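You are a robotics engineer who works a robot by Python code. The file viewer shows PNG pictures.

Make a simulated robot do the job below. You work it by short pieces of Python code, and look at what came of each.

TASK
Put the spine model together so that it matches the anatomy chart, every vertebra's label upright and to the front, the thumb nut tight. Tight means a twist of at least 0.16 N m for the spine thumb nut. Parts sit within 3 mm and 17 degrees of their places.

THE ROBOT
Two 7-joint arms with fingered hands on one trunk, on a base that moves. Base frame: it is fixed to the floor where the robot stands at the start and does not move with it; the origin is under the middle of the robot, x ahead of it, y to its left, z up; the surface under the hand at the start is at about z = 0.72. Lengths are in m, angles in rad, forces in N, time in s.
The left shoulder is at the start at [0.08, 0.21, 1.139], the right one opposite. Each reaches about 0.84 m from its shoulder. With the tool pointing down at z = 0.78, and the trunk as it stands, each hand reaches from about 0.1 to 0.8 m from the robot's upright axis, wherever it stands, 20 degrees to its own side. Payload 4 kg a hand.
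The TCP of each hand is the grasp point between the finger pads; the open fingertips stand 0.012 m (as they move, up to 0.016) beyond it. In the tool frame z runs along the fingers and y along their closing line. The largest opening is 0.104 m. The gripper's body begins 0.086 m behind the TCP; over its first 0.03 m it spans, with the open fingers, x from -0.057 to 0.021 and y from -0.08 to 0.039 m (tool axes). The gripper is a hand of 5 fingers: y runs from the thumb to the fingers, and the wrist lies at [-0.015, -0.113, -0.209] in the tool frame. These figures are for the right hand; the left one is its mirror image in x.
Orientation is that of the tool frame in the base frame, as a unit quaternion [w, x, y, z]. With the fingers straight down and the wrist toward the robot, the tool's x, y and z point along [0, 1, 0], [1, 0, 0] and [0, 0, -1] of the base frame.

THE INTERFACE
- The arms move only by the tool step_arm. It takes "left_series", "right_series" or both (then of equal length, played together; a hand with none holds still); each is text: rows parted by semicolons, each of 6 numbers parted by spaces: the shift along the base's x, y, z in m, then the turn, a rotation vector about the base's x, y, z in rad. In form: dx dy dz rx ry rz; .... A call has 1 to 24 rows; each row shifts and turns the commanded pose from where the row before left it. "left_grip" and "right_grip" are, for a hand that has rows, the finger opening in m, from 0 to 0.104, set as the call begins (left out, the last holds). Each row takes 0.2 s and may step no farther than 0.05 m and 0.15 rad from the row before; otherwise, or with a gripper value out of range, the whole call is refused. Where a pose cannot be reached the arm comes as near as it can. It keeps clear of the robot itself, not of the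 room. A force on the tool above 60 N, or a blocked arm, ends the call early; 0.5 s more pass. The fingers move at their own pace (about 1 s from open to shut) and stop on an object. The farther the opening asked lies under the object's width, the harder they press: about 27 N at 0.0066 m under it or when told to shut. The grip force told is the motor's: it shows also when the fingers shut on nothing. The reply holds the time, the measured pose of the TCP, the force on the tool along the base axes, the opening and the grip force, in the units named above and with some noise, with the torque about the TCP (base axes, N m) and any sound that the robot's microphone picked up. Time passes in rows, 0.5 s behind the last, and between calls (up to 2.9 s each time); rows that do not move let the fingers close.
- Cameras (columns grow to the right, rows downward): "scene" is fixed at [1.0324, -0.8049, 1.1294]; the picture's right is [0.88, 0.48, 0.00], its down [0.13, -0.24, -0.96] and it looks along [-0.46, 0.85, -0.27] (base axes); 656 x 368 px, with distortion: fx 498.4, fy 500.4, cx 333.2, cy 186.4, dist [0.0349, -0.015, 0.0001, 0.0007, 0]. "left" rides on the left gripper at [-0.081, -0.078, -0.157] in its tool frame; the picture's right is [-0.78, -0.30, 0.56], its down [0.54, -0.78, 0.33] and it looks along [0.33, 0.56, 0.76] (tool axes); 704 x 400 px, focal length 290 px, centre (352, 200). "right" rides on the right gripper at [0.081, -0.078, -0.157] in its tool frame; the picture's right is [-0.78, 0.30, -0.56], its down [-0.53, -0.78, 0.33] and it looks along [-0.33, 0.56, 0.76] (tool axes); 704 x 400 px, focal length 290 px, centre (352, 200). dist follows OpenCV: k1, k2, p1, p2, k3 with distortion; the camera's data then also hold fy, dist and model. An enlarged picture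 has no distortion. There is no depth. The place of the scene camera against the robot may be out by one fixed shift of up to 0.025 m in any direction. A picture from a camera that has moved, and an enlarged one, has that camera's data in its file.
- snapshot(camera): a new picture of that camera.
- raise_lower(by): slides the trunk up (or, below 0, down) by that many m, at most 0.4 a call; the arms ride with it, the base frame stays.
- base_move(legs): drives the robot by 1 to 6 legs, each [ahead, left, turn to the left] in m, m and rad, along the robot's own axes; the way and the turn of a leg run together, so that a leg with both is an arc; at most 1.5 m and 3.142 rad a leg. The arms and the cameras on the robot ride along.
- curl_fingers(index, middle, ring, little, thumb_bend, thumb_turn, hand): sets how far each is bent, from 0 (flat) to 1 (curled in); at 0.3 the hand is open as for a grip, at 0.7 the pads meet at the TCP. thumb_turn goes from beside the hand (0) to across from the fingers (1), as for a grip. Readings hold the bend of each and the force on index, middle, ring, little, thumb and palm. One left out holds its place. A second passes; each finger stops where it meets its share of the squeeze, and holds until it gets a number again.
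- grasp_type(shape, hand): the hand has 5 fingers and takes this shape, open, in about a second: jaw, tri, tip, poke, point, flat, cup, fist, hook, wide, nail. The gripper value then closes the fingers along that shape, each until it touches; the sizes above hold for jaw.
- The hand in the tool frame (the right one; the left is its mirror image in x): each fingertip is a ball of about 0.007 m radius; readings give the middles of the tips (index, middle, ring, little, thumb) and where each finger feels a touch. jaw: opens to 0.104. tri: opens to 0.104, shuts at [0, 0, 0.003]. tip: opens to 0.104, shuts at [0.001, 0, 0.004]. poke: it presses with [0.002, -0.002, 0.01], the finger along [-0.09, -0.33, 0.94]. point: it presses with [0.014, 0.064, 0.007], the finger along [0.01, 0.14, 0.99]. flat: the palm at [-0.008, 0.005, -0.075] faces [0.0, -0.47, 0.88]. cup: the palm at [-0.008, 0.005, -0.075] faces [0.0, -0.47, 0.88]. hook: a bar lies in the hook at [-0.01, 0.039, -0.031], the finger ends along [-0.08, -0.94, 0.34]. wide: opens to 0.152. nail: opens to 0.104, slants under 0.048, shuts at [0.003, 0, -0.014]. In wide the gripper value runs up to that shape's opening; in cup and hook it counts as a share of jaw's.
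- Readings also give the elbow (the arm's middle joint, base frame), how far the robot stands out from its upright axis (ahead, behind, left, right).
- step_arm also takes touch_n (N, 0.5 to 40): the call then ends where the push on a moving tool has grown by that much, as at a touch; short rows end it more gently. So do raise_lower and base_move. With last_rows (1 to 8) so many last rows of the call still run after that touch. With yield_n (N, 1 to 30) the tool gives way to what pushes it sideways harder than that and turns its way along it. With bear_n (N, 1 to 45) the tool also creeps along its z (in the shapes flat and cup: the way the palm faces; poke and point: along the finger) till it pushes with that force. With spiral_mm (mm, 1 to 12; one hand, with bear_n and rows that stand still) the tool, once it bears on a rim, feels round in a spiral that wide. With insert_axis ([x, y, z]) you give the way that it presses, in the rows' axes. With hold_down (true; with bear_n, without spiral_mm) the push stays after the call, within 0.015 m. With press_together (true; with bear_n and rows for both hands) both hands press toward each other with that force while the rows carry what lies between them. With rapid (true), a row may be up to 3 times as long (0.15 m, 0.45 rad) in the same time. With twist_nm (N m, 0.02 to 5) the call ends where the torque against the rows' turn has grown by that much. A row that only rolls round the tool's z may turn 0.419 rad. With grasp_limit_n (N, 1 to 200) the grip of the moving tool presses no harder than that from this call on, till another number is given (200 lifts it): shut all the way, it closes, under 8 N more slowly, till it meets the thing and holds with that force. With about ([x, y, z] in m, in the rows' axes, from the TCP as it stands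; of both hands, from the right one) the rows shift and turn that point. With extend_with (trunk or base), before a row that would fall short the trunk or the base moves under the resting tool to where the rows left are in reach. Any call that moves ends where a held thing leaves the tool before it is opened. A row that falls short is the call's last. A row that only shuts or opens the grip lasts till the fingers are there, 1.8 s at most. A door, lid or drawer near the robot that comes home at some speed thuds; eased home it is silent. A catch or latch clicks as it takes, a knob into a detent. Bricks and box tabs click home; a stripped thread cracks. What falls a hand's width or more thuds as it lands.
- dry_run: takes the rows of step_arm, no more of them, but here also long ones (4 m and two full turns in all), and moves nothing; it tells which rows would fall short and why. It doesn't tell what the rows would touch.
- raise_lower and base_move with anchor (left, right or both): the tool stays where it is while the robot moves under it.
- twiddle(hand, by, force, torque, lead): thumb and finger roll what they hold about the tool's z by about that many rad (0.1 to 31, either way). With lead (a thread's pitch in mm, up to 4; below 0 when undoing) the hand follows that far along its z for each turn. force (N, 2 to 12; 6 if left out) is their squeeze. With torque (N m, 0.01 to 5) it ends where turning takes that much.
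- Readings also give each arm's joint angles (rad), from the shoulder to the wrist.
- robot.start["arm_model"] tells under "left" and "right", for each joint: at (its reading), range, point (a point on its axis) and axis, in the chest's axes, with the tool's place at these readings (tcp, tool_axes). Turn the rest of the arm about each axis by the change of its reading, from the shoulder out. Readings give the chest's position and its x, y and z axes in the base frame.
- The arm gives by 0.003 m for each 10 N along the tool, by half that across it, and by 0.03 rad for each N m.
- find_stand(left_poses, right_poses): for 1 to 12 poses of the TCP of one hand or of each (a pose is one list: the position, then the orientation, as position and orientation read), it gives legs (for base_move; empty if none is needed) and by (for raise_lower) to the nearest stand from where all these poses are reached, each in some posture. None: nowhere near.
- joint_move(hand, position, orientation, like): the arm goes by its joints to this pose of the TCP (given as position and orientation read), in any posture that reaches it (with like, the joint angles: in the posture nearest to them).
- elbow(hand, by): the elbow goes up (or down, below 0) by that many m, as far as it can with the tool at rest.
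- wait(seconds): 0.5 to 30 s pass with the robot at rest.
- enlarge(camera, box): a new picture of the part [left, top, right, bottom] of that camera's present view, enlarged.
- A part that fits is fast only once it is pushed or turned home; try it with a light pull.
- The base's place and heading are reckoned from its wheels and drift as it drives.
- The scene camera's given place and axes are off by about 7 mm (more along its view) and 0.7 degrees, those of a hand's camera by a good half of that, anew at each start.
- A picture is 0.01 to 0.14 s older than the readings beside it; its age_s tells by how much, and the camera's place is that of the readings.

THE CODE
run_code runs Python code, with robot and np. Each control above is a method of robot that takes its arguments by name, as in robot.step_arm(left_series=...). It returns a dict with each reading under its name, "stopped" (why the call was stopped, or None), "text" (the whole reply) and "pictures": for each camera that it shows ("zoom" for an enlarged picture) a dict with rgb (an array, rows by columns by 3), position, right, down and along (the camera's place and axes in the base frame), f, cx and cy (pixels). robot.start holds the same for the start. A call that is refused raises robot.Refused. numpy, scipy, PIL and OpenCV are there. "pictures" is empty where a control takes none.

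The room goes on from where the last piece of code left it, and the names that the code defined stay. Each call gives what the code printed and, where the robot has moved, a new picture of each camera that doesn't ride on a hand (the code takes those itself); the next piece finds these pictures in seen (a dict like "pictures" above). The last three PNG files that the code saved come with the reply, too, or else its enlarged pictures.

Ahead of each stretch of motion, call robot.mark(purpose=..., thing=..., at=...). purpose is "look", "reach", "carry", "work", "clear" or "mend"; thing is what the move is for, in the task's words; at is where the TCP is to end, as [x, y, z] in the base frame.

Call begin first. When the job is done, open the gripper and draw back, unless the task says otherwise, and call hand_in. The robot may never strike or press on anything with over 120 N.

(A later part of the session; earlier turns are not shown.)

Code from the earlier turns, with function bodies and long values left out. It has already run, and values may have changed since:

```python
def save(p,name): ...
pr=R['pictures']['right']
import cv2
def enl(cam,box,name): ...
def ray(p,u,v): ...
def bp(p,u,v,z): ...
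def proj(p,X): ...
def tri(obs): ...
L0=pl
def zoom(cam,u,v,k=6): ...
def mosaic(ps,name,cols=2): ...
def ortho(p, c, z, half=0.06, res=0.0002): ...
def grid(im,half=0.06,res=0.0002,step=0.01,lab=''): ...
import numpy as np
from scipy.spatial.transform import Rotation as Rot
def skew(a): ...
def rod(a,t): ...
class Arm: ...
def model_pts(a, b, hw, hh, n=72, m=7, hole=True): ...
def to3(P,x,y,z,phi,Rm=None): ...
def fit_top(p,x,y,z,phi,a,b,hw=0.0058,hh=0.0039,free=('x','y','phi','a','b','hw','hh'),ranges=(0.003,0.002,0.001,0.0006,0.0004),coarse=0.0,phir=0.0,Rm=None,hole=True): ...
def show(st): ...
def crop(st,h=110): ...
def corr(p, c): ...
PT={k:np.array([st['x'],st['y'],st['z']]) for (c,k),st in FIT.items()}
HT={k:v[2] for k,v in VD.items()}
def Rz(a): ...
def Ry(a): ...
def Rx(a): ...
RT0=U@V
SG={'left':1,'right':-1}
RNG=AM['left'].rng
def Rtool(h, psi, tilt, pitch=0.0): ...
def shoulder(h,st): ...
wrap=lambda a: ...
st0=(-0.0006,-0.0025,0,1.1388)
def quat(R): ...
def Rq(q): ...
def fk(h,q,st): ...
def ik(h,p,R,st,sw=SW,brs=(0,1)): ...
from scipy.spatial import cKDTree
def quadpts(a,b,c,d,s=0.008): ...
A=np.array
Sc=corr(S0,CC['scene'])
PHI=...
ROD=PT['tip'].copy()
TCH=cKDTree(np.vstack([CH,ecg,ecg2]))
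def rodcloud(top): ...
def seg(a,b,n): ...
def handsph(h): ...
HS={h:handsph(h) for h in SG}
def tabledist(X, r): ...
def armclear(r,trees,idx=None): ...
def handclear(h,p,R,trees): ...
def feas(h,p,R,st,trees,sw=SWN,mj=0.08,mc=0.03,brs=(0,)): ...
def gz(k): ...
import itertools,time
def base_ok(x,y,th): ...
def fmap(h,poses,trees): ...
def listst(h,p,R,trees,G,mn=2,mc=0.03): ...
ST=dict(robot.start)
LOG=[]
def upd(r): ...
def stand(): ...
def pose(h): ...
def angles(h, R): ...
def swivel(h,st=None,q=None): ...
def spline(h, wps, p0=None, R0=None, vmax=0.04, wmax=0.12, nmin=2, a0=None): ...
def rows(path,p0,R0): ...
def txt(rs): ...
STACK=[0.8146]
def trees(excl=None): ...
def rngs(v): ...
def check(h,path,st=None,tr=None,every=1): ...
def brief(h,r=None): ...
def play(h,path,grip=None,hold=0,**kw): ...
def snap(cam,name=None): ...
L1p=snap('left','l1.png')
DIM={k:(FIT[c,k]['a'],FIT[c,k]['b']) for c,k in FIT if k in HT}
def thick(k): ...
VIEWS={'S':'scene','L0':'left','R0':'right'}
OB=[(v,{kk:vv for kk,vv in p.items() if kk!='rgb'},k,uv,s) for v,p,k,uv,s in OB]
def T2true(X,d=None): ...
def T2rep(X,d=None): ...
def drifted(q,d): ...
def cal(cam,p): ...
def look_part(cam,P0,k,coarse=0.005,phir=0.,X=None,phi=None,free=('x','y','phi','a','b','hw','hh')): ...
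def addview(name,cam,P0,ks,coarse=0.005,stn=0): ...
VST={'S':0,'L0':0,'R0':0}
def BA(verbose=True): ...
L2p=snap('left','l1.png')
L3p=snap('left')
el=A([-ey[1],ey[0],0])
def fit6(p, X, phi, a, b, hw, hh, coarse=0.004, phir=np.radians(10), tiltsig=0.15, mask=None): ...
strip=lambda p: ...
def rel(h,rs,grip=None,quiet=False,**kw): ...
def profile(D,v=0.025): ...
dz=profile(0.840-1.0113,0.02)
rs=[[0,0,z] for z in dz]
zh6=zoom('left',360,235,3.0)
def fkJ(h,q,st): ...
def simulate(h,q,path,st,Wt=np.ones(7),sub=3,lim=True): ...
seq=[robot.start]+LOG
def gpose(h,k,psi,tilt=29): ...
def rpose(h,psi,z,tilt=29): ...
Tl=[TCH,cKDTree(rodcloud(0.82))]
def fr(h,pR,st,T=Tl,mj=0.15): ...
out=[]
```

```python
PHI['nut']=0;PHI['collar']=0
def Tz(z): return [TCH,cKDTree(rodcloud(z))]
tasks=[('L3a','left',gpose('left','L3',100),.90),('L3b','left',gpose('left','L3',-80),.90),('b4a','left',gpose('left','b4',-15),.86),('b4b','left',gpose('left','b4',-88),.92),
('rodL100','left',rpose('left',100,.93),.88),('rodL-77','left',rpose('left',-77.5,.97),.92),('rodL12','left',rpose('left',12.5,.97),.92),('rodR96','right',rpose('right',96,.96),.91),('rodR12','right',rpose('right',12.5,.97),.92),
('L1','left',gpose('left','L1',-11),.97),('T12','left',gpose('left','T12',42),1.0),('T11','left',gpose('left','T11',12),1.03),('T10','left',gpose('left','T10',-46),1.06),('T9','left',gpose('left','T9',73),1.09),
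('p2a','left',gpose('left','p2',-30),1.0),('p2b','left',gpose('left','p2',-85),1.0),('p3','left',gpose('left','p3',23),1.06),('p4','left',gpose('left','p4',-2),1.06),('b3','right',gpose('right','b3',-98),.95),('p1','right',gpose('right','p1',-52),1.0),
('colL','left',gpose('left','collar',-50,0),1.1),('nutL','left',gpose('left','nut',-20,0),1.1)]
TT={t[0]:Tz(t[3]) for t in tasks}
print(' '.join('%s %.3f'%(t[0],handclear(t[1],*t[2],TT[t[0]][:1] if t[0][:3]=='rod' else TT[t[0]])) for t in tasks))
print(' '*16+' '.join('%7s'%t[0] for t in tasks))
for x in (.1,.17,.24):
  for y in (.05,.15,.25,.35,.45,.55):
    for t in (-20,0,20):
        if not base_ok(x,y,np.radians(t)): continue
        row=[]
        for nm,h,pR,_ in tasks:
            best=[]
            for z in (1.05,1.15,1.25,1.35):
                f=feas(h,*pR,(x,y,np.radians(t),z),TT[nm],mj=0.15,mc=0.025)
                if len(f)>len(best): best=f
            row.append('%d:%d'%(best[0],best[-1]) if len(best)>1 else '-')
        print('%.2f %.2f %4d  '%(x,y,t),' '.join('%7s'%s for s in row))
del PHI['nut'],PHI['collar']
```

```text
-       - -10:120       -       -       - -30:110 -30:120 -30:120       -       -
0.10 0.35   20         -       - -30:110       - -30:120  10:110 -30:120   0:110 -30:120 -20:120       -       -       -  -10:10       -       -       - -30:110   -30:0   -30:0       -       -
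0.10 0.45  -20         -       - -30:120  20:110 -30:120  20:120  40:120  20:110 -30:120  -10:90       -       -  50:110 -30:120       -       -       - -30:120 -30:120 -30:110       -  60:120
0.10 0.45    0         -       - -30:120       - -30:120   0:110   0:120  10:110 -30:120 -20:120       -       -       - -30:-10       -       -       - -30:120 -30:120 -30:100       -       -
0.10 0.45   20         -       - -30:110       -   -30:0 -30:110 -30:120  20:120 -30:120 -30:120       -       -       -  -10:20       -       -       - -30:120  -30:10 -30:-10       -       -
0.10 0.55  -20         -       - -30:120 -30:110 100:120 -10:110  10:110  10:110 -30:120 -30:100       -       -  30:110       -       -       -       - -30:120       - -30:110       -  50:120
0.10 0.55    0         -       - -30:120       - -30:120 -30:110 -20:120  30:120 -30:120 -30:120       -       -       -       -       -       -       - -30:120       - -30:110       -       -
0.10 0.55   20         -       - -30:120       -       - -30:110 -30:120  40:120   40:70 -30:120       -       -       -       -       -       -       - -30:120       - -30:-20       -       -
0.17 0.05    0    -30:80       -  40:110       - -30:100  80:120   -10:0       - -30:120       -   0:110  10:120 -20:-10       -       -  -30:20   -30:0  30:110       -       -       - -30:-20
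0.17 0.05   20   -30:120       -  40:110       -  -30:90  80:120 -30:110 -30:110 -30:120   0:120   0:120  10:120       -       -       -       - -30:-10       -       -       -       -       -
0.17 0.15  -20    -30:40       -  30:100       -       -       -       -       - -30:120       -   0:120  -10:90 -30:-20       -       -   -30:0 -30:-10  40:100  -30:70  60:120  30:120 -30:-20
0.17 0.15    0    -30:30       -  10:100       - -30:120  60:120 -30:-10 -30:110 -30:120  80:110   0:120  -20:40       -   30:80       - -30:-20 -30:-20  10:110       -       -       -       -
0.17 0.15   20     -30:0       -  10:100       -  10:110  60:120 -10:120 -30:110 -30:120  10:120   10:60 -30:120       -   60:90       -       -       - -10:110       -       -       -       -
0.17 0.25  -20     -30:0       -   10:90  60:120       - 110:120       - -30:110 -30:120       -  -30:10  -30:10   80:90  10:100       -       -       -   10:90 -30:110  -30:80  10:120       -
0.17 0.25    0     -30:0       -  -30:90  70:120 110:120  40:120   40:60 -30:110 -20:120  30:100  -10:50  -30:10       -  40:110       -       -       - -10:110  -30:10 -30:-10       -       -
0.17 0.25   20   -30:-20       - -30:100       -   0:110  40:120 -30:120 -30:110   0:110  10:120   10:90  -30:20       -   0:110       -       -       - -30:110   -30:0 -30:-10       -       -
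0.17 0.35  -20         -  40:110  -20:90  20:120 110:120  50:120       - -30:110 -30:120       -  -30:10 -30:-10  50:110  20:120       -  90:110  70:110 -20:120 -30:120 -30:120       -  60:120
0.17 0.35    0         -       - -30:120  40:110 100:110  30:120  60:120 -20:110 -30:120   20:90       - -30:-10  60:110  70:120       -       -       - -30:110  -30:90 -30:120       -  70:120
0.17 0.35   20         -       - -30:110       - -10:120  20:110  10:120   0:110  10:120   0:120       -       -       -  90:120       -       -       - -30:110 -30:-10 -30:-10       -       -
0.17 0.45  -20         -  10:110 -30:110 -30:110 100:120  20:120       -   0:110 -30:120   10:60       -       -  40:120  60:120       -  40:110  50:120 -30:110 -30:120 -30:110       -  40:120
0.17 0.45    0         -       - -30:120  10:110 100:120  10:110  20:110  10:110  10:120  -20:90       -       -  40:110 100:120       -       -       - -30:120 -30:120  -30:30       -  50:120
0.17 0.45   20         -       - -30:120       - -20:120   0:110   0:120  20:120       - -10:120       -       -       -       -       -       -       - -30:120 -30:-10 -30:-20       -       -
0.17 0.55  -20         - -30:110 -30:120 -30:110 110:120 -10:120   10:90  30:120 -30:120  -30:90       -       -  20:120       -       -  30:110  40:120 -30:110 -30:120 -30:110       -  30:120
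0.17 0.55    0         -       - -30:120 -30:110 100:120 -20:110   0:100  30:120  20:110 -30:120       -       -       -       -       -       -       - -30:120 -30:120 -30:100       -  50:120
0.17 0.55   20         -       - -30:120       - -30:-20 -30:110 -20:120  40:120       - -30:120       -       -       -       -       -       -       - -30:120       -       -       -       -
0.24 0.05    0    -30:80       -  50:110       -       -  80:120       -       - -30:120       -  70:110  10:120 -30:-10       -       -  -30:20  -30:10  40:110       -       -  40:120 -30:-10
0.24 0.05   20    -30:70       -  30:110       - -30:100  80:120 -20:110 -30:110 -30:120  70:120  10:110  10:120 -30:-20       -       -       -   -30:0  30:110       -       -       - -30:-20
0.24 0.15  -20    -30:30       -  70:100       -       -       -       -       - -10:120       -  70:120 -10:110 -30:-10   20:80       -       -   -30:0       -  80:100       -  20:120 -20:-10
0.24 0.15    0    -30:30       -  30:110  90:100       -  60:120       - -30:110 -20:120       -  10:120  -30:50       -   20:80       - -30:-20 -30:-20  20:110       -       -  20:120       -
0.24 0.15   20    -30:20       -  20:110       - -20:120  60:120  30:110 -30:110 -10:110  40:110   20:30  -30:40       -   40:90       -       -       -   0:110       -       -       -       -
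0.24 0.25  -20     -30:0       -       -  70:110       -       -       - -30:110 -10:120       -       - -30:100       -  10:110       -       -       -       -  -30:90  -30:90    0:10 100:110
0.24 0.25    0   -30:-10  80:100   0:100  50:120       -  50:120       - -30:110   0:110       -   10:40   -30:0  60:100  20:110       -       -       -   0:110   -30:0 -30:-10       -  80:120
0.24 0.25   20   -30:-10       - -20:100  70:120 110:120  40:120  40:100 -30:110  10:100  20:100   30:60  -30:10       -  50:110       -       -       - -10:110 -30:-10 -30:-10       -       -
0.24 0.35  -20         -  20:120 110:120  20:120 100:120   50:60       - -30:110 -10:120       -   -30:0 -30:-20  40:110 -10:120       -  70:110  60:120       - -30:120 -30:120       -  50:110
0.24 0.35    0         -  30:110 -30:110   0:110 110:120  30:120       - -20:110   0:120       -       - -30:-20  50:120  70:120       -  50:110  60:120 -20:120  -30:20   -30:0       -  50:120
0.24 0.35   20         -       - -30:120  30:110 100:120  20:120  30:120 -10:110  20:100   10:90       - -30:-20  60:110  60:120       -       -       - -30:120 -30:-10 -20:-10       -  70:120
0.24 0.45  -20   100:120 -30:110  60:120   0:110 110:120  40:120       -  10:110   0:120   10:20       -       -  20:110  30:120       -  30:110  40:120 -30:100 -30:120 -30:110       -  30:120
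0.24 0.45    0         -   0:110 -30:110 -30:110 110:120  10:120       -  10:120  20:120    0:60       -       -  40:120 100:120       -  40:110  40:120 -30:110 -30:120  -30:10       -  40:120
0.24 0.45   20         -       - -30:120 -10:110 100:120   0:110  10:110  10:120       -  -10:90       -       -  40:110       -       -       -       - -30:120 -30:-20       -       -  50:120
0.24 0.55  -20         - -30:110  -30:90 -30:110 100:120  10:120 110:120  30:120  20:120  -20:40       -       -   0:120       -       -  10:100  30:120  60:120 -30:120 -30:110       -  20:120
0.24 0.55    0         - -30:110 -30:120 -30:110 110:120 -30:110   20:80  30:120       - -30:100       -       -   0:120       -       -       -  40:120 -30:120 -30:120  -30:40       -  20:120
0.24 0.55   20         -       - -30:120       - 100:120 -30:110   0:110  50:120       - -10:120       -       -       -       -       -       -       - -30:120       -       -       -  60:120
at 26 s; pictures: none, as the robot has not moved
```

```python
PHI['collar']=0
tasks=[('L5','right',gpose('right','L5',95),.83),('L4','right',gpose('right','L4',8.6,33),.86),('L2','right',gpose('right','L2',90),.95),('col','right',gpose('right','collar',45,0),1.1),
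('R96top','right',rpose('right',96,1.17),.83),('R96low','right',rpose('right',96,.845),.80),('R12top','right',rpose('right',12.5,1.15),.83),('R12mid','right',rpose('right',12.5,.96),.91),
('b2','right',gpose('right','b2',56),.95),('b3','right',gpose('right','b3',-8),.95),('p1','right',gpose('right','p1',-52),.95),
('b4','left',gpose('left','b4',-15),.86),('L0top','left',rpose('left',-5,1.15),.83),('L0low','left',rpose('left',-5,.865),.82),('L3','left',gpose('left','L3',100),.9),('L100top','left',rpose('left',100,1.17),.88),('L100mid','left',rpose('left',100,.92),.87)]
del PHI['collar']
TT={t[0]:Tz(t[3]) for t in tasks}
print(' '*20+' '.join('%7s'%t[0] for t in tasks))
for x,y,t in ((.2,.05,15),(.2,.05,25),(.2,.08,20),(.23,.05,10),(.23,.05,20),(.23,.08,10),(.23,.08,20),(.23,.11,10),(.25,.09,15)):
    for z in (1.08,1.14,1.2,1.3):
        row=[]
        for nm,h,pR,_ in tasks:
            f=feas(h,*pR,(x,y,np.radians(t),z),TT[nm],mj=0.12,mc=0.025)
            row.append('%d:%d'%(f[0],f[-1]) if len(f)>0 else '-')
        print('%.2f %.2f %3d %.2f '%(x,y,t,z),' '.join('%7s'%s for s in row))
```

```text
L5      L4      L2     col  R96top  R96low  R12top  R12mid      b2      b3      p1      b4   L0top   L0low      L3 L100top L100mid
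0.20 0.05  15 1.08   80:120  50:120  50:120  40:120       -       -  -30:90 -30:120       -       -       -  50:110   50:90  30:110  -30:20       - -30:110
0.20 0.05  15 1.14   70:120  50:120       -  50:110       -       - -30:100 -30:120       -       -       -  30:110  40:100  20:110  -30:20       - -30:100
0.20 0.05  15 1.20   60:120  70:110       -       -       -       - -30:110 -30:120       -   -10:0       -  50:100  40:100  10:110  -30:60       -  -30:90
0.20 0.05  15 1.30        -       -       -       - -30:110       - -30:120 -30:120       -   -30:0       -       -  30:110 -30:110       - -30:110   50:90
0.20 0.05  25 1.08   80:120  50:120  50:120  40:120       - -30:-20  -30:90 -30:120       -       -       -  40:110   50:90  20:110  -30:20       - -30:110
0.20 0.05  25 1.14   70:120  60:120  40:120  50:120 -30:110 -30:-10 -30:100 -30:120       -       -       -  30:100  40:100  10:110  -30:70       - -30:100
0.20 0.05  25 1.20   60:120  70:110       -  70:110 -30:110  -30:10 -30:110 -30:120       -       -       -       -  40:110   0:110 -30:120       - -30:100
0.20 0.05  25 1.30        -       -       -       - -30:110       - -30:120 -30:120       - -30:-10       -       -  30:110 -30:110       - -30:110  -30:90
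0.20 0.08  20 1.08   90:120  50:120  60:120  50:120       - -30:-10  -30:90 -30:120       -       -       -  40:110   40:90  20:110  -30:10       - -30:100
0.20 0.08  20 1.14   80:120  70:120       -  60:110 -30:110   -30:0 -30:100 -30:120       -       -       -  20:110  40:100  10:120  -30:10       - -30:-10
0.20 0.08  20 1.20   60:120  80:120       -       - -30:110  -30:10 -30:110 -30:120       - -10:-10       -  30:100  40:100   0:120  -30:60       -  -30:90
0.20 0.08  20 1.30        -       -       -       - -30:110       - -30:120 -30:120       - -30:-10       -       -  30:110 -30:110       - -30:110   30:80
0.23 0.05  10 1.08   80:120  50:120  50:120  40:120       -       -  -30:90 -30:120       -       -       -  50:110   50:70   30:40       -       -  90:110
0.23 0.05  10 1.14   70:120  40:120  30:120  40:120       -       - -30:100 -30:120       -       -       -  40:110   50:70  30:120  -30:20       - -30:100
0.23 0.05  10 1.20   60:120  60:110       -  60:110       -       - -30:110 -30:120       -   -10:0       -  40:110   40:60  20:120  -30:30       -  -30:90
0.23 0.05  10 1.30        -       -       -       -       -       - -30:120 -30:120       -   -30:0       -       -   40:50 -10:120  -30:80 100:110   80:90
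0.23 0.05  20 1.08   80:120  50:120  50:120  40:120       - -30:-20  -30:90 -30:120       -       -       -  50:110   50:90  30:110  -30:20       - -30:110
0.23 0.05  20 1.14   70:120  50:120  40:120  40:120       - -30:-10 -30:100 -30:120       -       -       -  30:110  40:100  20:120  -30:20       - -30:100
0.23 0.05  20 1.20   60:120  60:110  50:120  60:120 -30:110   -30:0 -30:110 -30:120       -       -       -  40:100  40:100  10:120  -30:60       -  -30:90
0.23 0.05  20 1.30  -30:120 100:110       -       - -30:110       - -30:120 -30:120       - -30:-10       -       -  30:110 -20:110       - -30:110   50:80
0.23 0.08  10 1.08   80:120  50:120  50:120  40:120       - -30:-10  -30:90 -30:120       -       -       -  50:110   50:70   30:30       -       -       -
0.23 0.08  10 1.14   70:120  60:120  50:120  50:120       -   -30:0 -30:100 -30:120       -       -       -  40:110   40:70 120:120  -30:10       - -30:-10
0.23 0.08  10 1.20   60:120  70:110       -   90:90 -30:110       - -30:110 -30:120       -   -10:0       -  30:110   40:60  20:120  -30:20       -   80:80
0.23 0.08  10 1.30        -       -       -       - -30:110       - -30:120 -30:120       -   -30:0       -       -   40:50 -10:120  -30:60 110:110   70:80
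0.23 0.08  20 1.08   90:120  50:120  60:120  50:120       - -30:-20  -30:90 -30:120       -       -       -  40:110   50:90  30:110 -30:-30       - -30:100
0.23 0.08  20 1.14   80:120  60:120  40:120  50:120 -30:110 -30:-10 -30:100 -30:120       -       -       -  30:110  40:100  20:120  -30:10       - -30:-10
0.23 0.08  20 1.20   70:120  80:110       -  70:120 -30:110   -30:0 -30:110 -30:120       -       -       -  20:100  40:100  10:120  -30:30       -   20:20
0.23 0.08  20 1.30        -       -       -       - -30:110       - -30:120 -30:120       - -30:-10       -       -  30:110 -30:110       - -30:110   40:80
0.23 0.11  10 1.08   90:120  60:120  60:120  50:120       - -30:-10  -30:90 -30:120       -       -       -  40:110   40:70   30:30       -       -       -
0.23 0.11  10 1.14   80:120  70:110       -  70:110 -30:110   -30:0 -30:100 -30:120       -       -       -  30:110   40:70  20:120   -30:0       -       -
0.23 0.11  10 1.20   60:120  90:120       -       - -30:110  -30:10 -30:110 -30:120       -   -10:0       -  20:110   40:60  10:120  -30:10       - 120:120
0.23 0.11  10 1.30        -       -       -       - -30:110       - -30:120 -30:120  -30:10   -30:0       -  40:100   30:50 -10:120  -30:40       -   60:70
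0.25 0.09  15 1.08   90:120  50:120  60:120  50:120       - -30:-20  -30:90 -30:120       -       -       -  40:110   50:80  30:120       -       -       -
0.25 0.09  15 1.14   80:120  60:120  40:120  50:120 -30:110 -30:-10 -30:100 -30:120       -       -       -  40:110   40:80  20:120  -30:10       - -30:-10
0.25 0.09  15 1.20   70:120  70:110  70:120  70:120 -30:110   -30:0 -30:110 -30:120       -       -       -  30:110   40:70  20:120  -30:10       - 120:120
0.25 0.09  15 1.30        -       -       -       - -30:110       - -30:120 -30:120       - -30:-10       -       -   40:60 -10:120  -30:50 -30:110   60:70
at 26 s; pictures: none, as the robot has not moved
```

```python
SWS=np.radians(np.arange(-20,91,10.))
def score(h,p,R,st,T):
    r=ik(h,p,R,st,SWS,(0,))
    if r is None: return -1
    s0=min((0.6-r['d'])/0.03,(r['d']-0.17)/0.08,1.2)
    if s0<0.3 or r['mg'].max()<0.08: return min(s0,0.2)
    s=np.minimum(np.minimum(armclear(r,T)/0.045,r['mg']/0.3),s0)
    return np.minimum(np.minimum(s[:-2],s[1:-1]),s[2:]).max()
XS=[(x,round(y,2),t) for x in (0,.06,.12,.18,.24) for y in np.arange(.05,.66,.05) for t in (-30,-15,0,15) if base_ok(x,y,np.radians(t))]
def smap(h,pR,T,zs=(1.08,1.2,1.32,1.44)):
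    return A([max(score(h,*pR,(x,y,np.radians(t),z),T) for z in zs) for x,y,t in XS])
SEQ=['b','L5','b','L4','b','L3','b','L2','b','L1','p','T12','p','T11','p','T10','p','T9']
zz=0.8151;ZB={}
for i,k in enumerate(SEQ): ZB[i]=zz;zz+=HT.get(k,.01 if k=='b' else .007)
print(zz)
t0=time.time();SM={};RM={}
for h in SG:
    for psi in (102.5,-77.5,12.5): RM[h,psi,'top']=smap(h,rpose(h,psi,1.165),Tz(.83),(1.2,1.32,1.44))
for i,k in enumerate(SEQ):
    if k not in HT or k in('L4','L2','L5'): continue
    T=Tz(ZB[i]-0.01)
    for h in SG:
        for off in (90,-90):
            psi=np.degrees(wrap(np.radians(PHI[k]+off)));pR=gpose(h,k,psi);hc=handclear(h,*pR,T)
            if hc<0.02: continue
            m=smap(h,pR,T,(1.08,1.2,1.32))
            if m.max()<0.6: continue
            m2=np.minimum(RM[h,12.5+off,'top'],smap(h,rpose(h,12.5+off,ZB[i]+.02),Tz(ZB[i]-0.04),(1.08,1.2,1.32)))
            SM[k,h,off]=(m,m2);j=np.minimum(m,m2)
            print(k,h,'psi %.0f hc %.3f'%(psi,hc),'pick ok',(m>.7).sum(),'both',(j>.7).sum(),[XS[a] for a in np.argsort(-j)[:6] if j[a]>.5],round(time.time()-t0))
```

```text
1.1024999999999998
L3 left psi 100 hc 0.106 pick ok 61 both 16 [(0, np.float64(0.05), -30), (0, np.float64(0.1), -30), (0.06, np.float64(0.05), -30), (0.06, np.float64(0.05), -15), (0.12, np.float64(0.05), 0), (0.18, np.float64(0.05), 15)] 8
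L3 left psi -80 hc 0.197 pick ok 24 both 17 [(0.24, np.float64(0.55), -15), (0.24, np.float64(0.65), -15), (0.18, np.float64(0.6), -30), (0.24, np.float64(0.6), -15), (0.24, np.float64(0.65), -30), (0.24, np.float64(0.5), -15)] 10
L3 right psi 100 hc 0.211 pick ok 2 both 2 [(0.24, np.float64(0.55), 15), (0.24, np.float64(0.45), 15), (0.24, np.float64(0.5), 15)] 11
L1 left psi -11 hc 0.066 pick ok 167 both 134 [(0, np.float64(0.4), 0), (0, np.float64(0.4), -15), (0, np.float64(0.35), -30), (0, np.float64(0.35), -15), (0, np.float64(0.35), 0), (0, np.float64(0.4), -30)] 16
L1 right psi 170 hc 0.045 pick ok 38 both 37 [(0.18, np.float64(0.4), 0), (0.24, np.float64(0.45), -15), (0.12, np.float64(0.4), 15), (0.24, np.float64(0.4), -15), (0.18, np.float64(0.45), 0), (0.24, np.float64(0.5), 0)] 18
T12 left psi 42 hc 0.067 pick ok 78 both 27 [(0, np.float64(0.35), -30), (0.12, np.float64(0.25), 0), (0, np.float64(0.3), -15), (0.06, np.float64(0.25), 0), (0.06, np.float64(0.3), 0), (0.06, np.float64(0.3), -15)] 21
T12 right psi -138 hc 0.069 pick ok 155 both 48 [(0, np.float64(0.4), 15), (0.06, np.float64(0.5), 15), (0.06, np.float64(0.45), 0), (0.24, np.float64(0.55), -30), (0.18, np.float64(0.45), -30), (0.12, np.float64(0.55), 15)] 27
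T11 left psi 12 hc 0.062 pick ok 79 both 20 [(0.06, np.float64(0.3), -15), (0.18, np.float64(0.25), 0), (0.18, np.float64(0.25), 15), (0, np.float64(0.3), -30), (0.12, np.float64(0.25), -15), (0.24, np.float64(0.2), 15)] 29
T10 left psi 134 hc 0.050 pick ok 0 both 0 [] 31
T10 left psi -46 hc 0.125 pick ok 57 both 50 [(0.18, np.float64(0.55), -15), (0.18, np.float64(0.6), -30), (0.18, np.float64(0.65), -30), (0.24, np.float64(0.5), -15), (0.24, np.float64(0.45), 0), (0.24, np.float64(0.65), -15)] 33
T10 right psi -46 hc 0.057 pick ok 147 both 0 [(0, np.float64(0.55), -15), (0, np.float64(0.65), 0), (0.06, np.float64(0.55), -30), (0, np.float64(0.5), -15), (0, np.float64(0.45), -15), (0.06, np.float64(0.5), -30)] 36
T9 left psi -107 hc 0.035 pick ok 112 both 5 [(0, np.float64(0.05), -30), (0, np.float64(0.05), 0), (0, np.float64(0.05), -15), (0, np.float64(0.1), 15), (0.06, np.float64(0.05), 15), (0.06, np.float64(0.05), -30)] 38
T9 left psi 73 hc 0.129 pick ok 76 both 37 [(0.18, np.float64(0.35), -15), (0.18, np.float64(0.3), 0), (0.12, np.float64(0.3), -15), (0, np.float64(0.35), 0), (0.24, np.float64(0.3), 0), (0.24, np.float64(0.25), 15)] 40
T9 right psi -107 hc 0.121 pick ok 85 both 51 [(0.24, np.float64(0.25), 15), (0.24, np.float64(0.2), 15), (0.24, np.float64(0.3), 0), (0.24, np.float64(0.3), 15), (0.12, np.float64(0.4), -15), (0.18, np.float64(0.25), 15)] 43
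T9 right psi 73 hc 0.030 pick ok 208 both 4 [(0, np.float64(0.4), -30), (0, np.float64(0.45), -30), (0, np.float64(0.5), -30), (0, np.float64(0.55), -30), (0, np.float64(0.35), -15), (0.06, np.float64(0.35), -30)] 48
at 26 s; pictures: none, as the robot has not moved
```

```python
out=[]
for x in (-.06,-.03,0,.03,.06):
  for y in np.arange(.28,.5,.035):
    for t in (-45,-37,-30,-22,-15):
      for z in (1.15,1.2,1.25,1.3):
        st=(x,y,np.radians(t),z)
        a=min(score('right',*rpose('right',-72,1.17),st,Tl),score('right',*rpose('right',-72,.845),st,Tl))
        if a<0.5: continue
        b=[score('right',*gpose('right',k,ps),st,Tl) for k,ps in (('b1',-110),('b2',-112))]
        c=score('right',*rpose('right',20,.87),st,Tl)
        out.append((round(a,2),x,round(y,3),t,z,np.round(b,2),round(c,2)))
out.sort(key=lambda o:-min(o[0],max(o[5][0],0)+.1))
for o in out[:14]: print(*o)
out.sort(key=lambda o:-min(o[0],max(o[5][1],0)+.1))
print()
for o in out[:8]: print(*o)
```

```text
0.79 -0.06 0.49 -30 1.15 [ 0.92 -1.  ] 1.2
0.77 0 0.455 -45 1.15 [ 1.2 -1. ] 1.2
0.75 -0.03 0.455 -37 1.2 [ 0.74 -1.  ] 1.2
0.72 -0.03 0.49 -37 1.15 [ 0.9 -1. ] 1.2
0.68 0 0.49 -45 1.15 [ 0.72 -1.  ] 1.2
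0.83 0 0.455 -45 1.2 [ 0.58 -1.  ] 1.2
0.7 -0.06 0.455 -22 1.25 [ 0.56 -1.  ] 1.2
0.66 -0.03 0.42 -30 1.2 [ 1.2 -1. ] 1.2
0.66 0 0.42 -37 1.15 [1.2  0.53] 1.2
0.66 0 0.42 -37 1.2 [ 1.2 -1. ] 1.2
0.63 -0.06 0.42 -22 1.2 [ 1.2 -1. ] 1.2
0.61 0.03 0.42 -45 1.2 [ 1.2 -1. ] 1.2
0.7 -0.03 0.455 -30 1.25 [ 0.5 -1. ] 1.2
0.59 -0.06 0.455 -22 1.2 [ 1.2 -1. ] 1.2

0.66 0 0.42 -37 1.15 [1.2  0.53] 1.2
0.57 -0.03 0.385 -22 1.2 [1.2  1.16] 1.2
0.57 0 0.385 -30 1.2 [1.2 1.1] 1.2
0.56 -0.06 0.385 -15 1.2 [1.2  1.07] 1.2
0.59 0.03 0.42 -45 1.15 [1.2  0.34] 1.2
0.79 -0.06 0.49 -30 1.15 [ 0.92 -1.  ] 1.2
0.77 0 0.455 -45 1.15 [ 1.2 -1. ] 1.2
0.75 -0.03 0.455 -37 1.2 [ 0.74 -1.  ] 1.2
at 26 s; pictures: none, as the robot has not moved
```

```python
def simulate(h,q,path,st,sub=2):
    q=A(q,float);out=[];p0,R0=fkJ(h,q,st)[:2];I=np.eye(6)*1e-6
    for p1,R1 in path:
        rv=Rot.from_matrix(R1@R0.T).as_rotvec()
        for a in np.arange(1,sub+1)/sub:
            pt=p0+(p1-p0)*a;Rt=Rot.from_rotvec(rv*a).as_matrix()@R0
            for it in range(3):
                p,R,J,E,W=fkJ(h,q,st);e=np.r_[pt-p,Rot.from_matrix(Rt@R.T).as_rotvec()]
                Jp=J.T@np.linalg.inv(J@J.T+I);dq=Jp@e
                if it==0:
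                    g=np.maximum(0,RNG[:,0]+MARG-q)-np.maximum(0,q-RNG[:,1]+MARG);g[3]=min(g[3],0)
                    dq=dq+KAV*(g-Jp@(J@g))
                q=q+np.clip(dq,-.3,.3)
        p0,R0=p1,R1;p,R,J,E,W=fkJ(h,q,st);out.append(q.copy())
    return out
MARG=0.4;KAV=0.5
FING=A([(0,.03,.0,.011),(0,-.03,.0,.012),(0,.04,-.025,.011),(0,-.04,-.03,.014),(-.012,.022,-.025,.012),(-.04,.018,-.04,.012)])
def body(h,q,st,held=0.):
    p,R,J,E,W=fkJ(h,q,st);S=shoulder(h,st);F=FING.copy();F[:,0]*=-SG[h]
    Xa=np.vstack([seg(S,E,6),seg(E,W,8)[1:-1]]);ra=A([.075,.065,.055,.055,.055,.066]+[.05,.046,.046,.046,.046,.046])
    Xh=p+HS[h][:,:3]@R.T;Xf=p+F[:,:3]@R.T;rf=F[:,3]
    if held: Xf=np.vstack([Xf,p]);rf=np.r_[rf,held]
    return (Xa,ra),(Xh,HS[h][:,3]),(Xf,rf)
def clear(h,q,st,T,held=0.):
    (Xa,ra),(Xh,rh),(Xf,rf)=body(h,q,st,held)
    f=lambda X,r,TT:min((t.query(X)[0]-r).min() for t in TT)
    return A([min(f(Xa,ra,T),tabledist(Xa,ra).min()-0.03),f(Xh,rh,T),f(Xf,rf,T[:1]),f(Xf,rf,T[1:])])
def jm(q): 
    M=np.minimum(q-RNG[:,0],RNG[:,1]-q);M[3]+=0.2;return M
def armarm(ql,qr,st):
    a=body('left',ql,st);b=body('right',qr,st);Xa=np.vstack([x[0] for x in a]);ra=np.concatenate([x[1] for x in a]);Xb=np.vstack([x[0] for x in b]);rb=np.concatenate([x[1] for x in b])
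    return (np.linalg.norm(Xa[:,None]-Xb[None],axis=2)-ra[:,None]-rb[None]).min()
def report(h,path,q=None,st=None,T=None,held=0.,every=2,qo=None):
    st=st or stand();T=T or trees();q=ST[h+'_joint angles'] if q is None else q;Q=simulate(h,q,path,st)
    o='right' if h=='left' else 'left';qo=ST[o+'_joint angles'] if qo is None else qo
    C=A([clear(h,x,st,T,held) for x in Q]);AA=[armarm(*((x,qo) if h=='left' else (qo,x)),st) for x in Q]
    for i,x in enumerate(Q):
        if every and (i%every==0 or i==len(Q)-1): print('%2d'%i,path[i][0].round(3),angles(h,path[i][1]).round(0),'sw %4.0f'%swivel(h,st,x),'clr',C[i].round(3),'jm %.2f (%d)'%(jm(x).min(),jm(x).argmin()+1),'err %.3f'%np.linalg.norm(fkJ(h,x,st)[0]-path[i][0]),'aa %.2f'%AA[i])
    print('rows',len(Q),'min clr arm,hand,fing-chart,fing-rod',C.min(0).round(3),'jm %.2f'%min(jm(x).min() for x in Q),'aa %.2f'%min(AA),'end sw %.0f'%swivel(h,st,Q[-1]),Q[-1].round(2))
    return Q
STACK[0]=0.825
pl0,Rl0=pose('left')
pL=spline('left',[(pl0+0.05*el+[0,0,0.035],(10,29,1)),((0.40,0.575,0.93),(22,20,0)),((0.27,0.55,1.0),(45,5,0))])
QL=report('left',pL)
X5=PT['L5'];print(X5)
pR=spline('right',[((0.455,-0.17,0.95),(-20,8,0)),((0.52,-0.285,0.89),(-55,22,0)),((X5[0]-0.003,X5[1]-0.004,0.79),(-74,29,0))])
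QR=report('right',pR,qo=QL[-1])
print('cabinet',bp(Sc,140,250,0.08),bp(Sc,260,205,0.08))
```

```text
0 [0.509 0.49  0.837] [10. 29.  1.] sw   28 clr [0.138 0.028 0.292 0.012] jm 0.62 (6) err 0.000 aa 0.26
 2 [0.488 0.539 0.877] [11. 28.  1.] sw   29 clr [0.177 0.072 0.347 0.05 ] jm 0.54 (6) err 0.000 aa 0.26
 4 [0.43  0.57  0.913] [18. 23.  0.] sw   28 clr [0.222 0.114 0.394 0.105] jm 0.43 (1) err 0.000 aa 0.26
 6 [0.365 0.574 0.95 ] [27. 16. -0.] sw   27 clr [0.24  0.155 0.427 0.152] jm 0.28 (1) err 0.000 aa 0.26
 8 [0.304 0.565 0.983] [38.  9. -0.] sw   25 clr [0.253 0.196 0.453 0.2  ] jm 0.18 (6) err 0.000 aa 0.26
10 [0.27 0.55 1.  ] [45.  5. -0.] sw   24 clr [0.261 0.22  0.464 0.226] jm 0.05 (6) err 0.000 aa 0.26
rows 11 min clr arm,hand,fing-chart,fing-rod [0.138 0.028 0.292 0.012] jm 0.05 aa 0.26 end sw 24 [ 1.72  0.92 -0.53  1.95  0.83 -1.96  0.22]
[ 0.618  -0.2513  0.7465]
 0 [ 0.486 -0.05   0.968] [-2.  0. -0.] sw    6 clr [0.093 0.066 0.051 0.497] jm -0.02 (6) err 0.000 aa 0.26
 2 [ 0.464 -0.114  0.961] [-10.   4.  -0.] sw    2 clr [0.074 0.081 0.065 0.556] jm -0.06 (6) err 0.000 aa 0.27
 4 [ 0.455 -0.181  0.947] [-22.   9.  -0.] sw   -3 clr [0.062 0.11  0.098 0.611] jm -0.02 (6) err 0.000 aa 0.27
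 6 [ 0.47  -0.234  0.931] [-34.  14.  -0.] sw   -7 clr [0.059 0.147 0.135 0.652] jm 0.11 (6) err 0.000 aa 0.27
 8 [ 0.497 -0.274  0.91 ] [-47.  19.  -0.] sw   -9 clr [0.059 0.153 0.141 0.681] jm 0.28 (6) err 0.000 aa 0.27
10 [ 0.533 -0.284  0.877] [-59.  23.  -0.] sw   -9 clr [0.061 0.114 0.132 0.68 ] jm 0.47 (6) err 0.000 aa 0.27
12 [ 0.584 -0.271  0.823] [-69.  27.  -0.] sw   -9 clr [0.062 0.055 0.112 0.658] jm 0.68 (6) err 0.000 aa 0.27
14 [ 0.615 -0.255  0.79 ] [-74.  29.  -0.] sw  -10 clr [0.062 0.026 0.114 0.642] jm 0.78 (6) err 0.000 aa 0.27
rows 15 min clr arm,hand,fing-chart,fing-rod [0.059 0.026 0.051 0.497] jm -0.06 aa 0.26 end sw -10 [-0.32  0.47  0.35  1.41 -0.66 -1.23  1.45]
cabinet [-1.0782  0.9003  0.08  ] [-0.9864  1.8494  0.08  ]
at 26 s; pictures: none, as the robot has not moved
```

```python
def play2(pl_,pr_,gl=None,gr=None,dl=0,dr=0,**kw):
    rl=[np.zeros(6)]*dl+rows(pl_,*pose('left'));rr=[np.zeros(6)]*dr+rows(pr_,*pose('right'));n=max(len(rl),len(rr))
    rl+=[np.zeros(6)]*(n-len(rl));rr+=[np.zeros(6)]*(n-len(rr));assert n<=24
    a=dict(left_series=txt(rl),right_series=txt(rr))
    if gl is not None: a['left_grip']=gl
    if gr is not None: a['right_grip']=gr
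    r=upd(robot.step_arm(**a,**kw));brief('left');brief('right');return r
pL=spline('left',[(pl0+0.05*el+[0,0,0.035],(10,29,1)),((0.42,0.565,0.92),(20,22,-6)),((0.33,0.54,0.98),(35,10,-15))])
QL=report('left',pL,every=0)
pR=spline('right',[((0.475,-0.17,0.93),(-20,8,-3)),((0.53,-0.29,0.86),(-55,22,0)),((X5[0]-0.004,X5[1]-0.012,0.785),(-74,29,0))])
QR=report('right',pR,qo=QL[-1],every=0)
print(robot.dry_run(right_series=txt(rows(pR,*pose('right'))))['text'][:200])
robot.mark(purpose='reach',thing='vertebra L5 (the left hand lets go of the disc and draws back)',at=[0.618,-0.251,0.738])
r=upd(robot.grasp_type(shape='tip',hand='right'))
r=play2(pL,pR,gl=0.06,gr=0.072,dl=3)
print(ST['right_fingertips'])
Hp=snap('right');mosaic([Hp,zoom('scene',385,160,6),zoom('scene',250,270,2.2)],'m1.png')
```

```text
rows 10 min clr arm,hand,fing-chart,fing-rod [0.138 0.027 0.291 0.011] jm 0.24 aa 0.26 end sw 14 [ 1.6   0.64 -0.4   2.    0.8  -1.68 -0.04]
rows 14 min clr arm,hand,fing-chart,fing-rod [0.059 0.035 0.047 0.497] jm -0.00 aa 0.26 end sw -7 [-0.24  0.45  0.26  1.41 -0.63 -1.22  1.46]
every row is in reach
right fingertips at the last pose, as now bent (base frame): [[0.635, -0.318, 0.785], [0.622, -0.323, 0.776], [0.606, -0.328, 0.771], [0.584, -0.332, 0.78], [0.598, -0.208, 0.783
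left t 30.6 p [0.3292 0.5389 0.9796] ang [ 35.2  10.5 -14.8] F [-1.1, -0.3, 1.8] w 0.0611 gf 0.1 sw 15 q [1.635, 0.649, -0.431, 1.998, 0.829, -1.672, -0.024] zc 1.1381 stop None
right t 30.6 p [ 0.6147 -0.2641  0.7833] ang [-74.   29.2  -0. ] F [-0.7, 0.2, 0.2] w 0.0708 gf 0.0 sw -4 q [-0.155, 0.435, 0.138, 1.422, -0.586, -1.241, 1.492] zc 1.1381 stop None
[[-0.0008, 0.0435, 0.0037], [-0.0089, -0.004, -0.047], [-0.0248, -0.0071, -0.0541], [-0.037, -0.0079, -0.0624], [-0.0006, -0.0443, 0.0032]]
at 31 s; pictures: scene, m1.png
```

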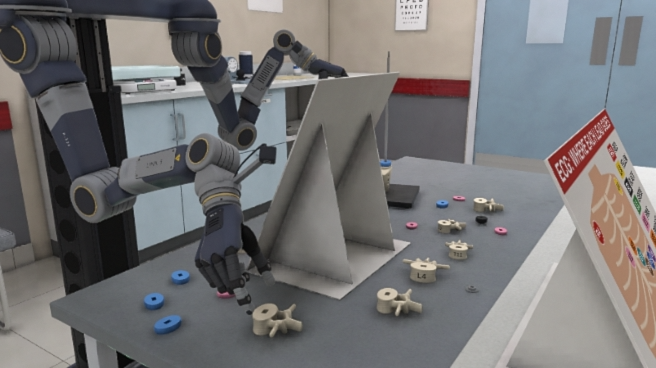

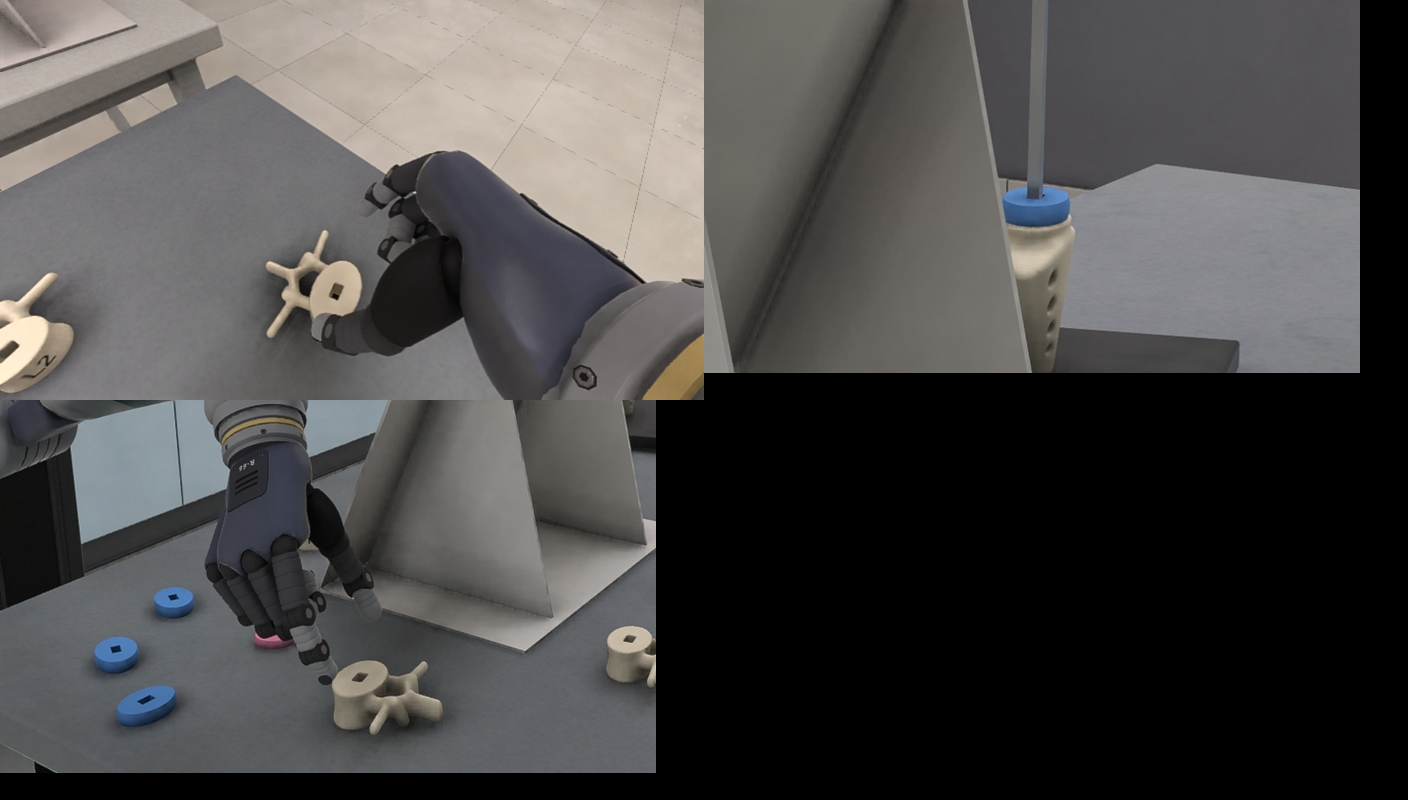

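```python
DIM['L5']=(.0253,.0178)
addview('R1','right',Hp,['L5','L2'])
s=BA();print(PT['L5'])
st=look_part('right',Hp,'L5');print(show(st))
MID=A([0,0,0.0035])
R=Rtool('right',-74,29,0);tg=A([st['x'],st['y'],0.7196+0.0155])-R@MID
p0,R0=pose('right');print(tg,tg-p0)
pth=[(p0+(tg-p0)*[a,a,b],R) for a,b in ((.5,.15),(.9,.45),(1,.8),(1,1))]
r=play('right',pth)
H2=snap('right');addview('R2','right',H2,['L5']);s=BA()
st=look_part('right',H2,'L5');print(show(st));p,R=pose('right');print('in tool',R.T@(A([st['x'],st['y'],0.7351])-p))
mosaic([zoom('right',345,255,3),zoom('scene',265,305,5)],'m1.png')
```

```text
L5 x 0.6128 y -0.2518 z 0.7465 phi 10.4 2a 49.7 2b 35.1 hole 10.8 x 8.1 med 0.15 d [-5.2 -0.4] False
L2 not in view
cost 15.2 n 225 zt 0.7197+-0.0003
scene [ 0.0051 -0.0026 -0.001   0.0059 -0.008  -0.0069] sd [0.001  0.0025 0.0008 0.0038 0.0012 0.0031]
left [ 0.0022  0.004   0.0017 -0.0031  0.0008 -0.0004] sd [0.0017 0.0018 0.0021 0.0016 0.0018 0.0015]
right [ 0.0025  0.0014 -0.0017 -0.0006 -0.0038  0.0009] sd [0.0045 0.0035 0.0027 0.0019 0.0026 0.0016]
tip [0.5098 0.4753 1.125 ] [0.0022 0.0016 0.0009] sac [0.5098 0.4754 0.8151]
{}
[ 0.618  -0.2513  0.7465]
x 0.6128 y -0.2518 z 0.7465 phi 10.3 2a 49.7 2b 35.1 hole 10.8 x 8.1 med 0.16
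[ 0.6112 -0.2523  0.7382] [-0.0035  0.0118 -0.0451]
right t 31.9 p [ 0.6087 -0.2533  0.7393] ang [-74.   28.7  -0.2] F [-0.3, 0.6, -0.4] w 0.0708 gf 0.0 sw -3 q [-0.176, 0.386, 0.127, 1.333, -0.627, -1.15, 1.599] zc 1.1381 stop None
L5 x 0.6151 y -0.2512 z 0.7465 phi 10.9 2a 50.1 2b 35.4 hole 10.9 x 8.2 med 0.21 d [-2.9  0.2] False
cost 15.2 n 231 zt 0.7197+-0.0003
scene [ 0.0051 -0.0026 -0.001   0.0059 -0.008  -0.0069] sd [0.001  0.0025 0.0008 0.0038 0.0012 0.0031]
left [ 0.0022  0.004   0.0017 -0.0031  0.0008 -0.0004] sd [0.0017 0.0018 0.0021 0.0016 0.0018 0.0015]
right [ 0.0025  0.0014 -0.0017 -0.0006 -0.0038  0.0009] sd [0.0045 0.0035 0.0027 0.0019 0.0026 0.0016]
tip [0.5098 0.4753 1.125 ] [0.0022 0.0016 0.0009] sac [0.5098 0.4754 0.8151]
{}
x 0.6151 y -0.2512 z 0.7465 phi 10.9 2a 50.1 2b 35.4 hole 10.9 x 8.2 med 0.21
in tool [ 0.0039 -0.0003  0.0069]
at 32 s; pictures: scene, fit.png, m1.png
```

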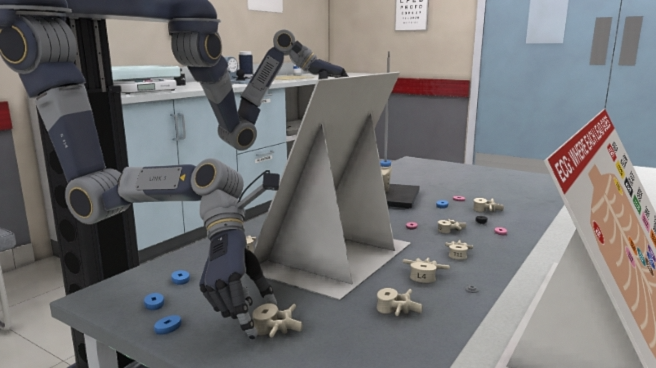

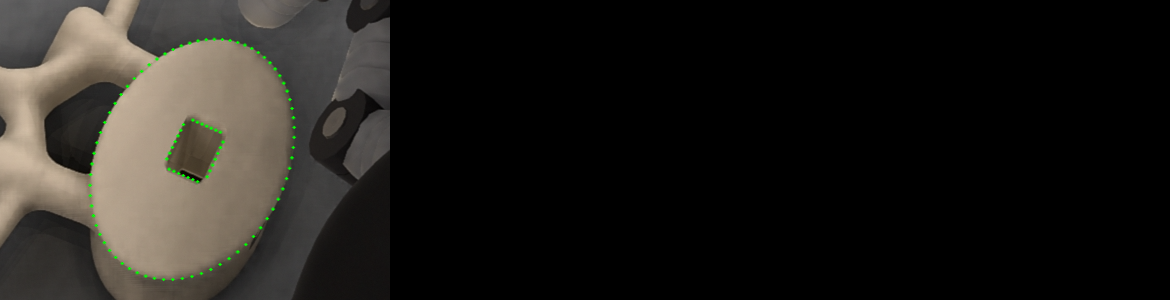

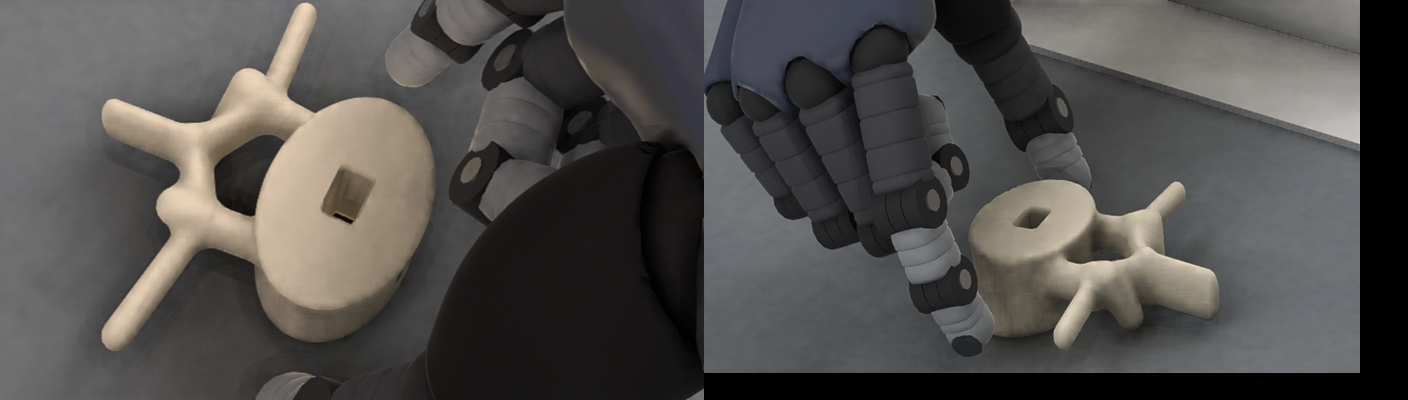

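```python
def addview(name,cam,P0,ks,coarse=0.005,stn=0,pic=False):
    VIEWS[name]=cam;VST[name]=stn;ims=[];out={}
    for k in ks:
        st=look_part(cam,P0,k,coarse,free=('x','y','phi','a','b'))
        if st is None: print(k,'not in view');continue
        good=abs(st['a']/DIM[k][0]-1)<0.04 and abs(st['b']/DIM[k][1]-1)<0.05 and st['med']<0.6
        print(k,show(st),'d',((A([st['x'],st['y']])-PT[k][:2])*1e3).round(1),good)
        if good: OB.append((name,strip(st['p']),k,st['uv'],0.5));out[k]=st
        ims.append(crop(st,150))
    if ims and pic: mosaic(ims,'fit.png',3)
    return out
OB.append(('R2',strip(st['p']),'L5',st['uv'],0.5))
q1=cal('right',Hp);u=proj(q1,A([0.6128,-0.2518,0.7465]))[0];OB.append(('R1',strip(Hp),'L5',u,0.15))
s=BA();print(PT['L5'])
def marks(h,P):
    q=cal(h,P);o=np.asarray(P['rgb']).copy();p,R=pose(h)
    for t,rr in zip(A(ST[h+'_fingertips'])[[0,4]],(.007,.007)):
        X=T2true(p+R@t);u=proj(q,X)[0];cv2.circle(o,(int(u[0]),int(u[1])),int(rr*q['f']/np.linalg.norm(X-q['position'])),(255,255,0),1,cv2.LINE_AA)
    return o
zr_=zoom('right',345,270,2.2);zs_=zoom('scene',262,310,6)
o2=np.asarray(zs_['rgb']).copy();p,R=pose('right');q=cal('scene',zs_)
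for t in A(ST['right_fingertips'])[[0,4]]:
    X=p+R@t;u=proj(q,X)[0];cv2.circle(o2,(int(u[0]),int(u[1])),int(.007*q['f']/np.linalg.norm(X-q['position'])),(255,255,0),1,cv2.LINE_AA)
mosaic([marks('right',zr_),o2],'m1.png')
print('in tool',R.T@(A([*PT['L5'][:2],0.7351])-p))
# camera pose in the tool frame, as the pictures give it
for P,l in ((Hp,LOG[-2]),(H2,LOG[-1])):
    p_,R_=A(l['right_position']),Rq(l['right_orientation']);print(R_.T@(P['position']-p_),R_.T@P['along'],R_.T@P['right'])
```

```text
cost 19.2 n 235 zt 0.7197+-0.0003
scene [ 0.0051 -0.0012 -0.0006  0.0033 -0.0084 -0.0042] sd [0.001  0.0022 0.0008 0.0023 0.0012 0.0023]
left [ 0.0022  0.0049  0.0027 -0.0039  0.0022 -0.0009] sd [0.0017 0.0017 0.002  0.0013 0.0012 0.0012]
right [ 0.001   0.0006 -0.0008 -0.0021 -0.0036  0.0001] sd [0.0038 0.0034 0.0026 0.0016 0.0014 0.0011]
tip [0.5086 0.4761 1.1246] [0.0016 0.0014 0.0008] sac [0.5085 0.4762 0.815 ]
{}
[ 0.6153 -0.2497  0.7462]
in tool [ 0.0044 -0.0016  0.0072]
[ 0.0792 -0.079  -0.158 ] [-0.332   0.5548  0.7629] [-0.7761  0.2992 -0.5552]
[ 0.082  -0.078  -0.1567] [-0.3317  0.5543  0.7633] [-0.7761  0.2997 -0.5549]
at 32 s; pictures: m1.png
```

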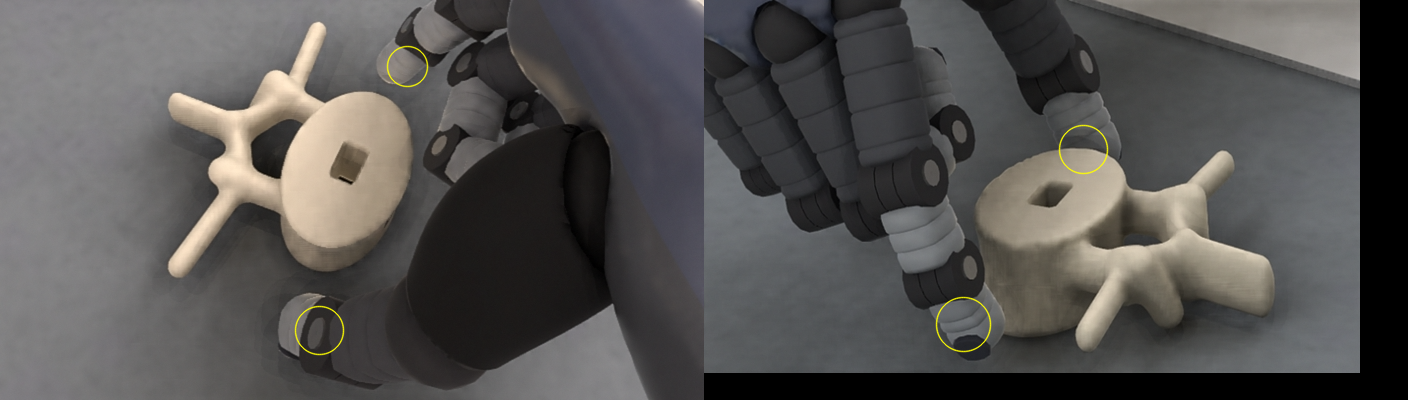

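```python
def Mof(P):
    M=np.stack([P['right'],P['down'],P['along']],1);U,_,V=np.linalg.svd(M);return U@V
H3=snap('right');HL=snap('left')
for h,P in (('right',H3),('left',HL)):
    p,R=pose(h);print(h,R.T@(P['position']-p),R.T@Mof(P),P['age_s'])
print(H2['position'],H3['position'],zr_['position'])
for P,l in ((L1p,LOG[1]),(L2p,LOG[2]),(L3p,LOG[3]),(L0,robot.start)):
    p_,R_=A(l['left_position']),Rq(l['left_orientation']);print(R_.T@(P['position']-p_),R_.T@P['along'],R_.T@P['right'])
p_,R_=A(robot.start['right_position']),Rq(robot.start['right_orientation']);print(R_.T@(R0p['position']-p_) if 'R0p' in dir() else R_.T@(pr['position']-p_))
```

```text
right [ 0.082  -0.078  -0.1567] [[-0.776  -0.5364 -0.3317]
 [ 0.2997 -0.7764  0.5544]
 [-0.5549  0.3308  0.7633]] 0.105
left [-0.0815 -0.0765 -0.1569] [[-0.7761  0.533   0.3371]
 [-0.2925 -0.7778  0.5563]
 [ 0.5587  0.3331  0.7596]] 0.104
[ 0.5837 -0.1788  0.9159] [ 0.5837 -0.1788  0.9159] [ 0.5837 -0.1788  0.9159]
[-0.0813 -0.077  -0.1578] [0.3342 0.5579 0.7596] [-0.775  -0.296   0.5584]
[-0.081  -0.0762 -0.1573] [0.3324 0.5548 0.7627] [-0.7774 -0.2969  0.5547]
[-0.0821 -0.0755 -0.1589] [0.3353 0.5543 0.7618] [-0.7766 -0.2952  0.5566]
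[-0.0804 -0.0769 -0.1568] [0.3336 0.5558 0.7615] [-0.7769 -0.2955  0.556 ]
[ 0.081  -0.0777 -0.1588]
at 32 s; pictures: none, as the robot has not moved
```

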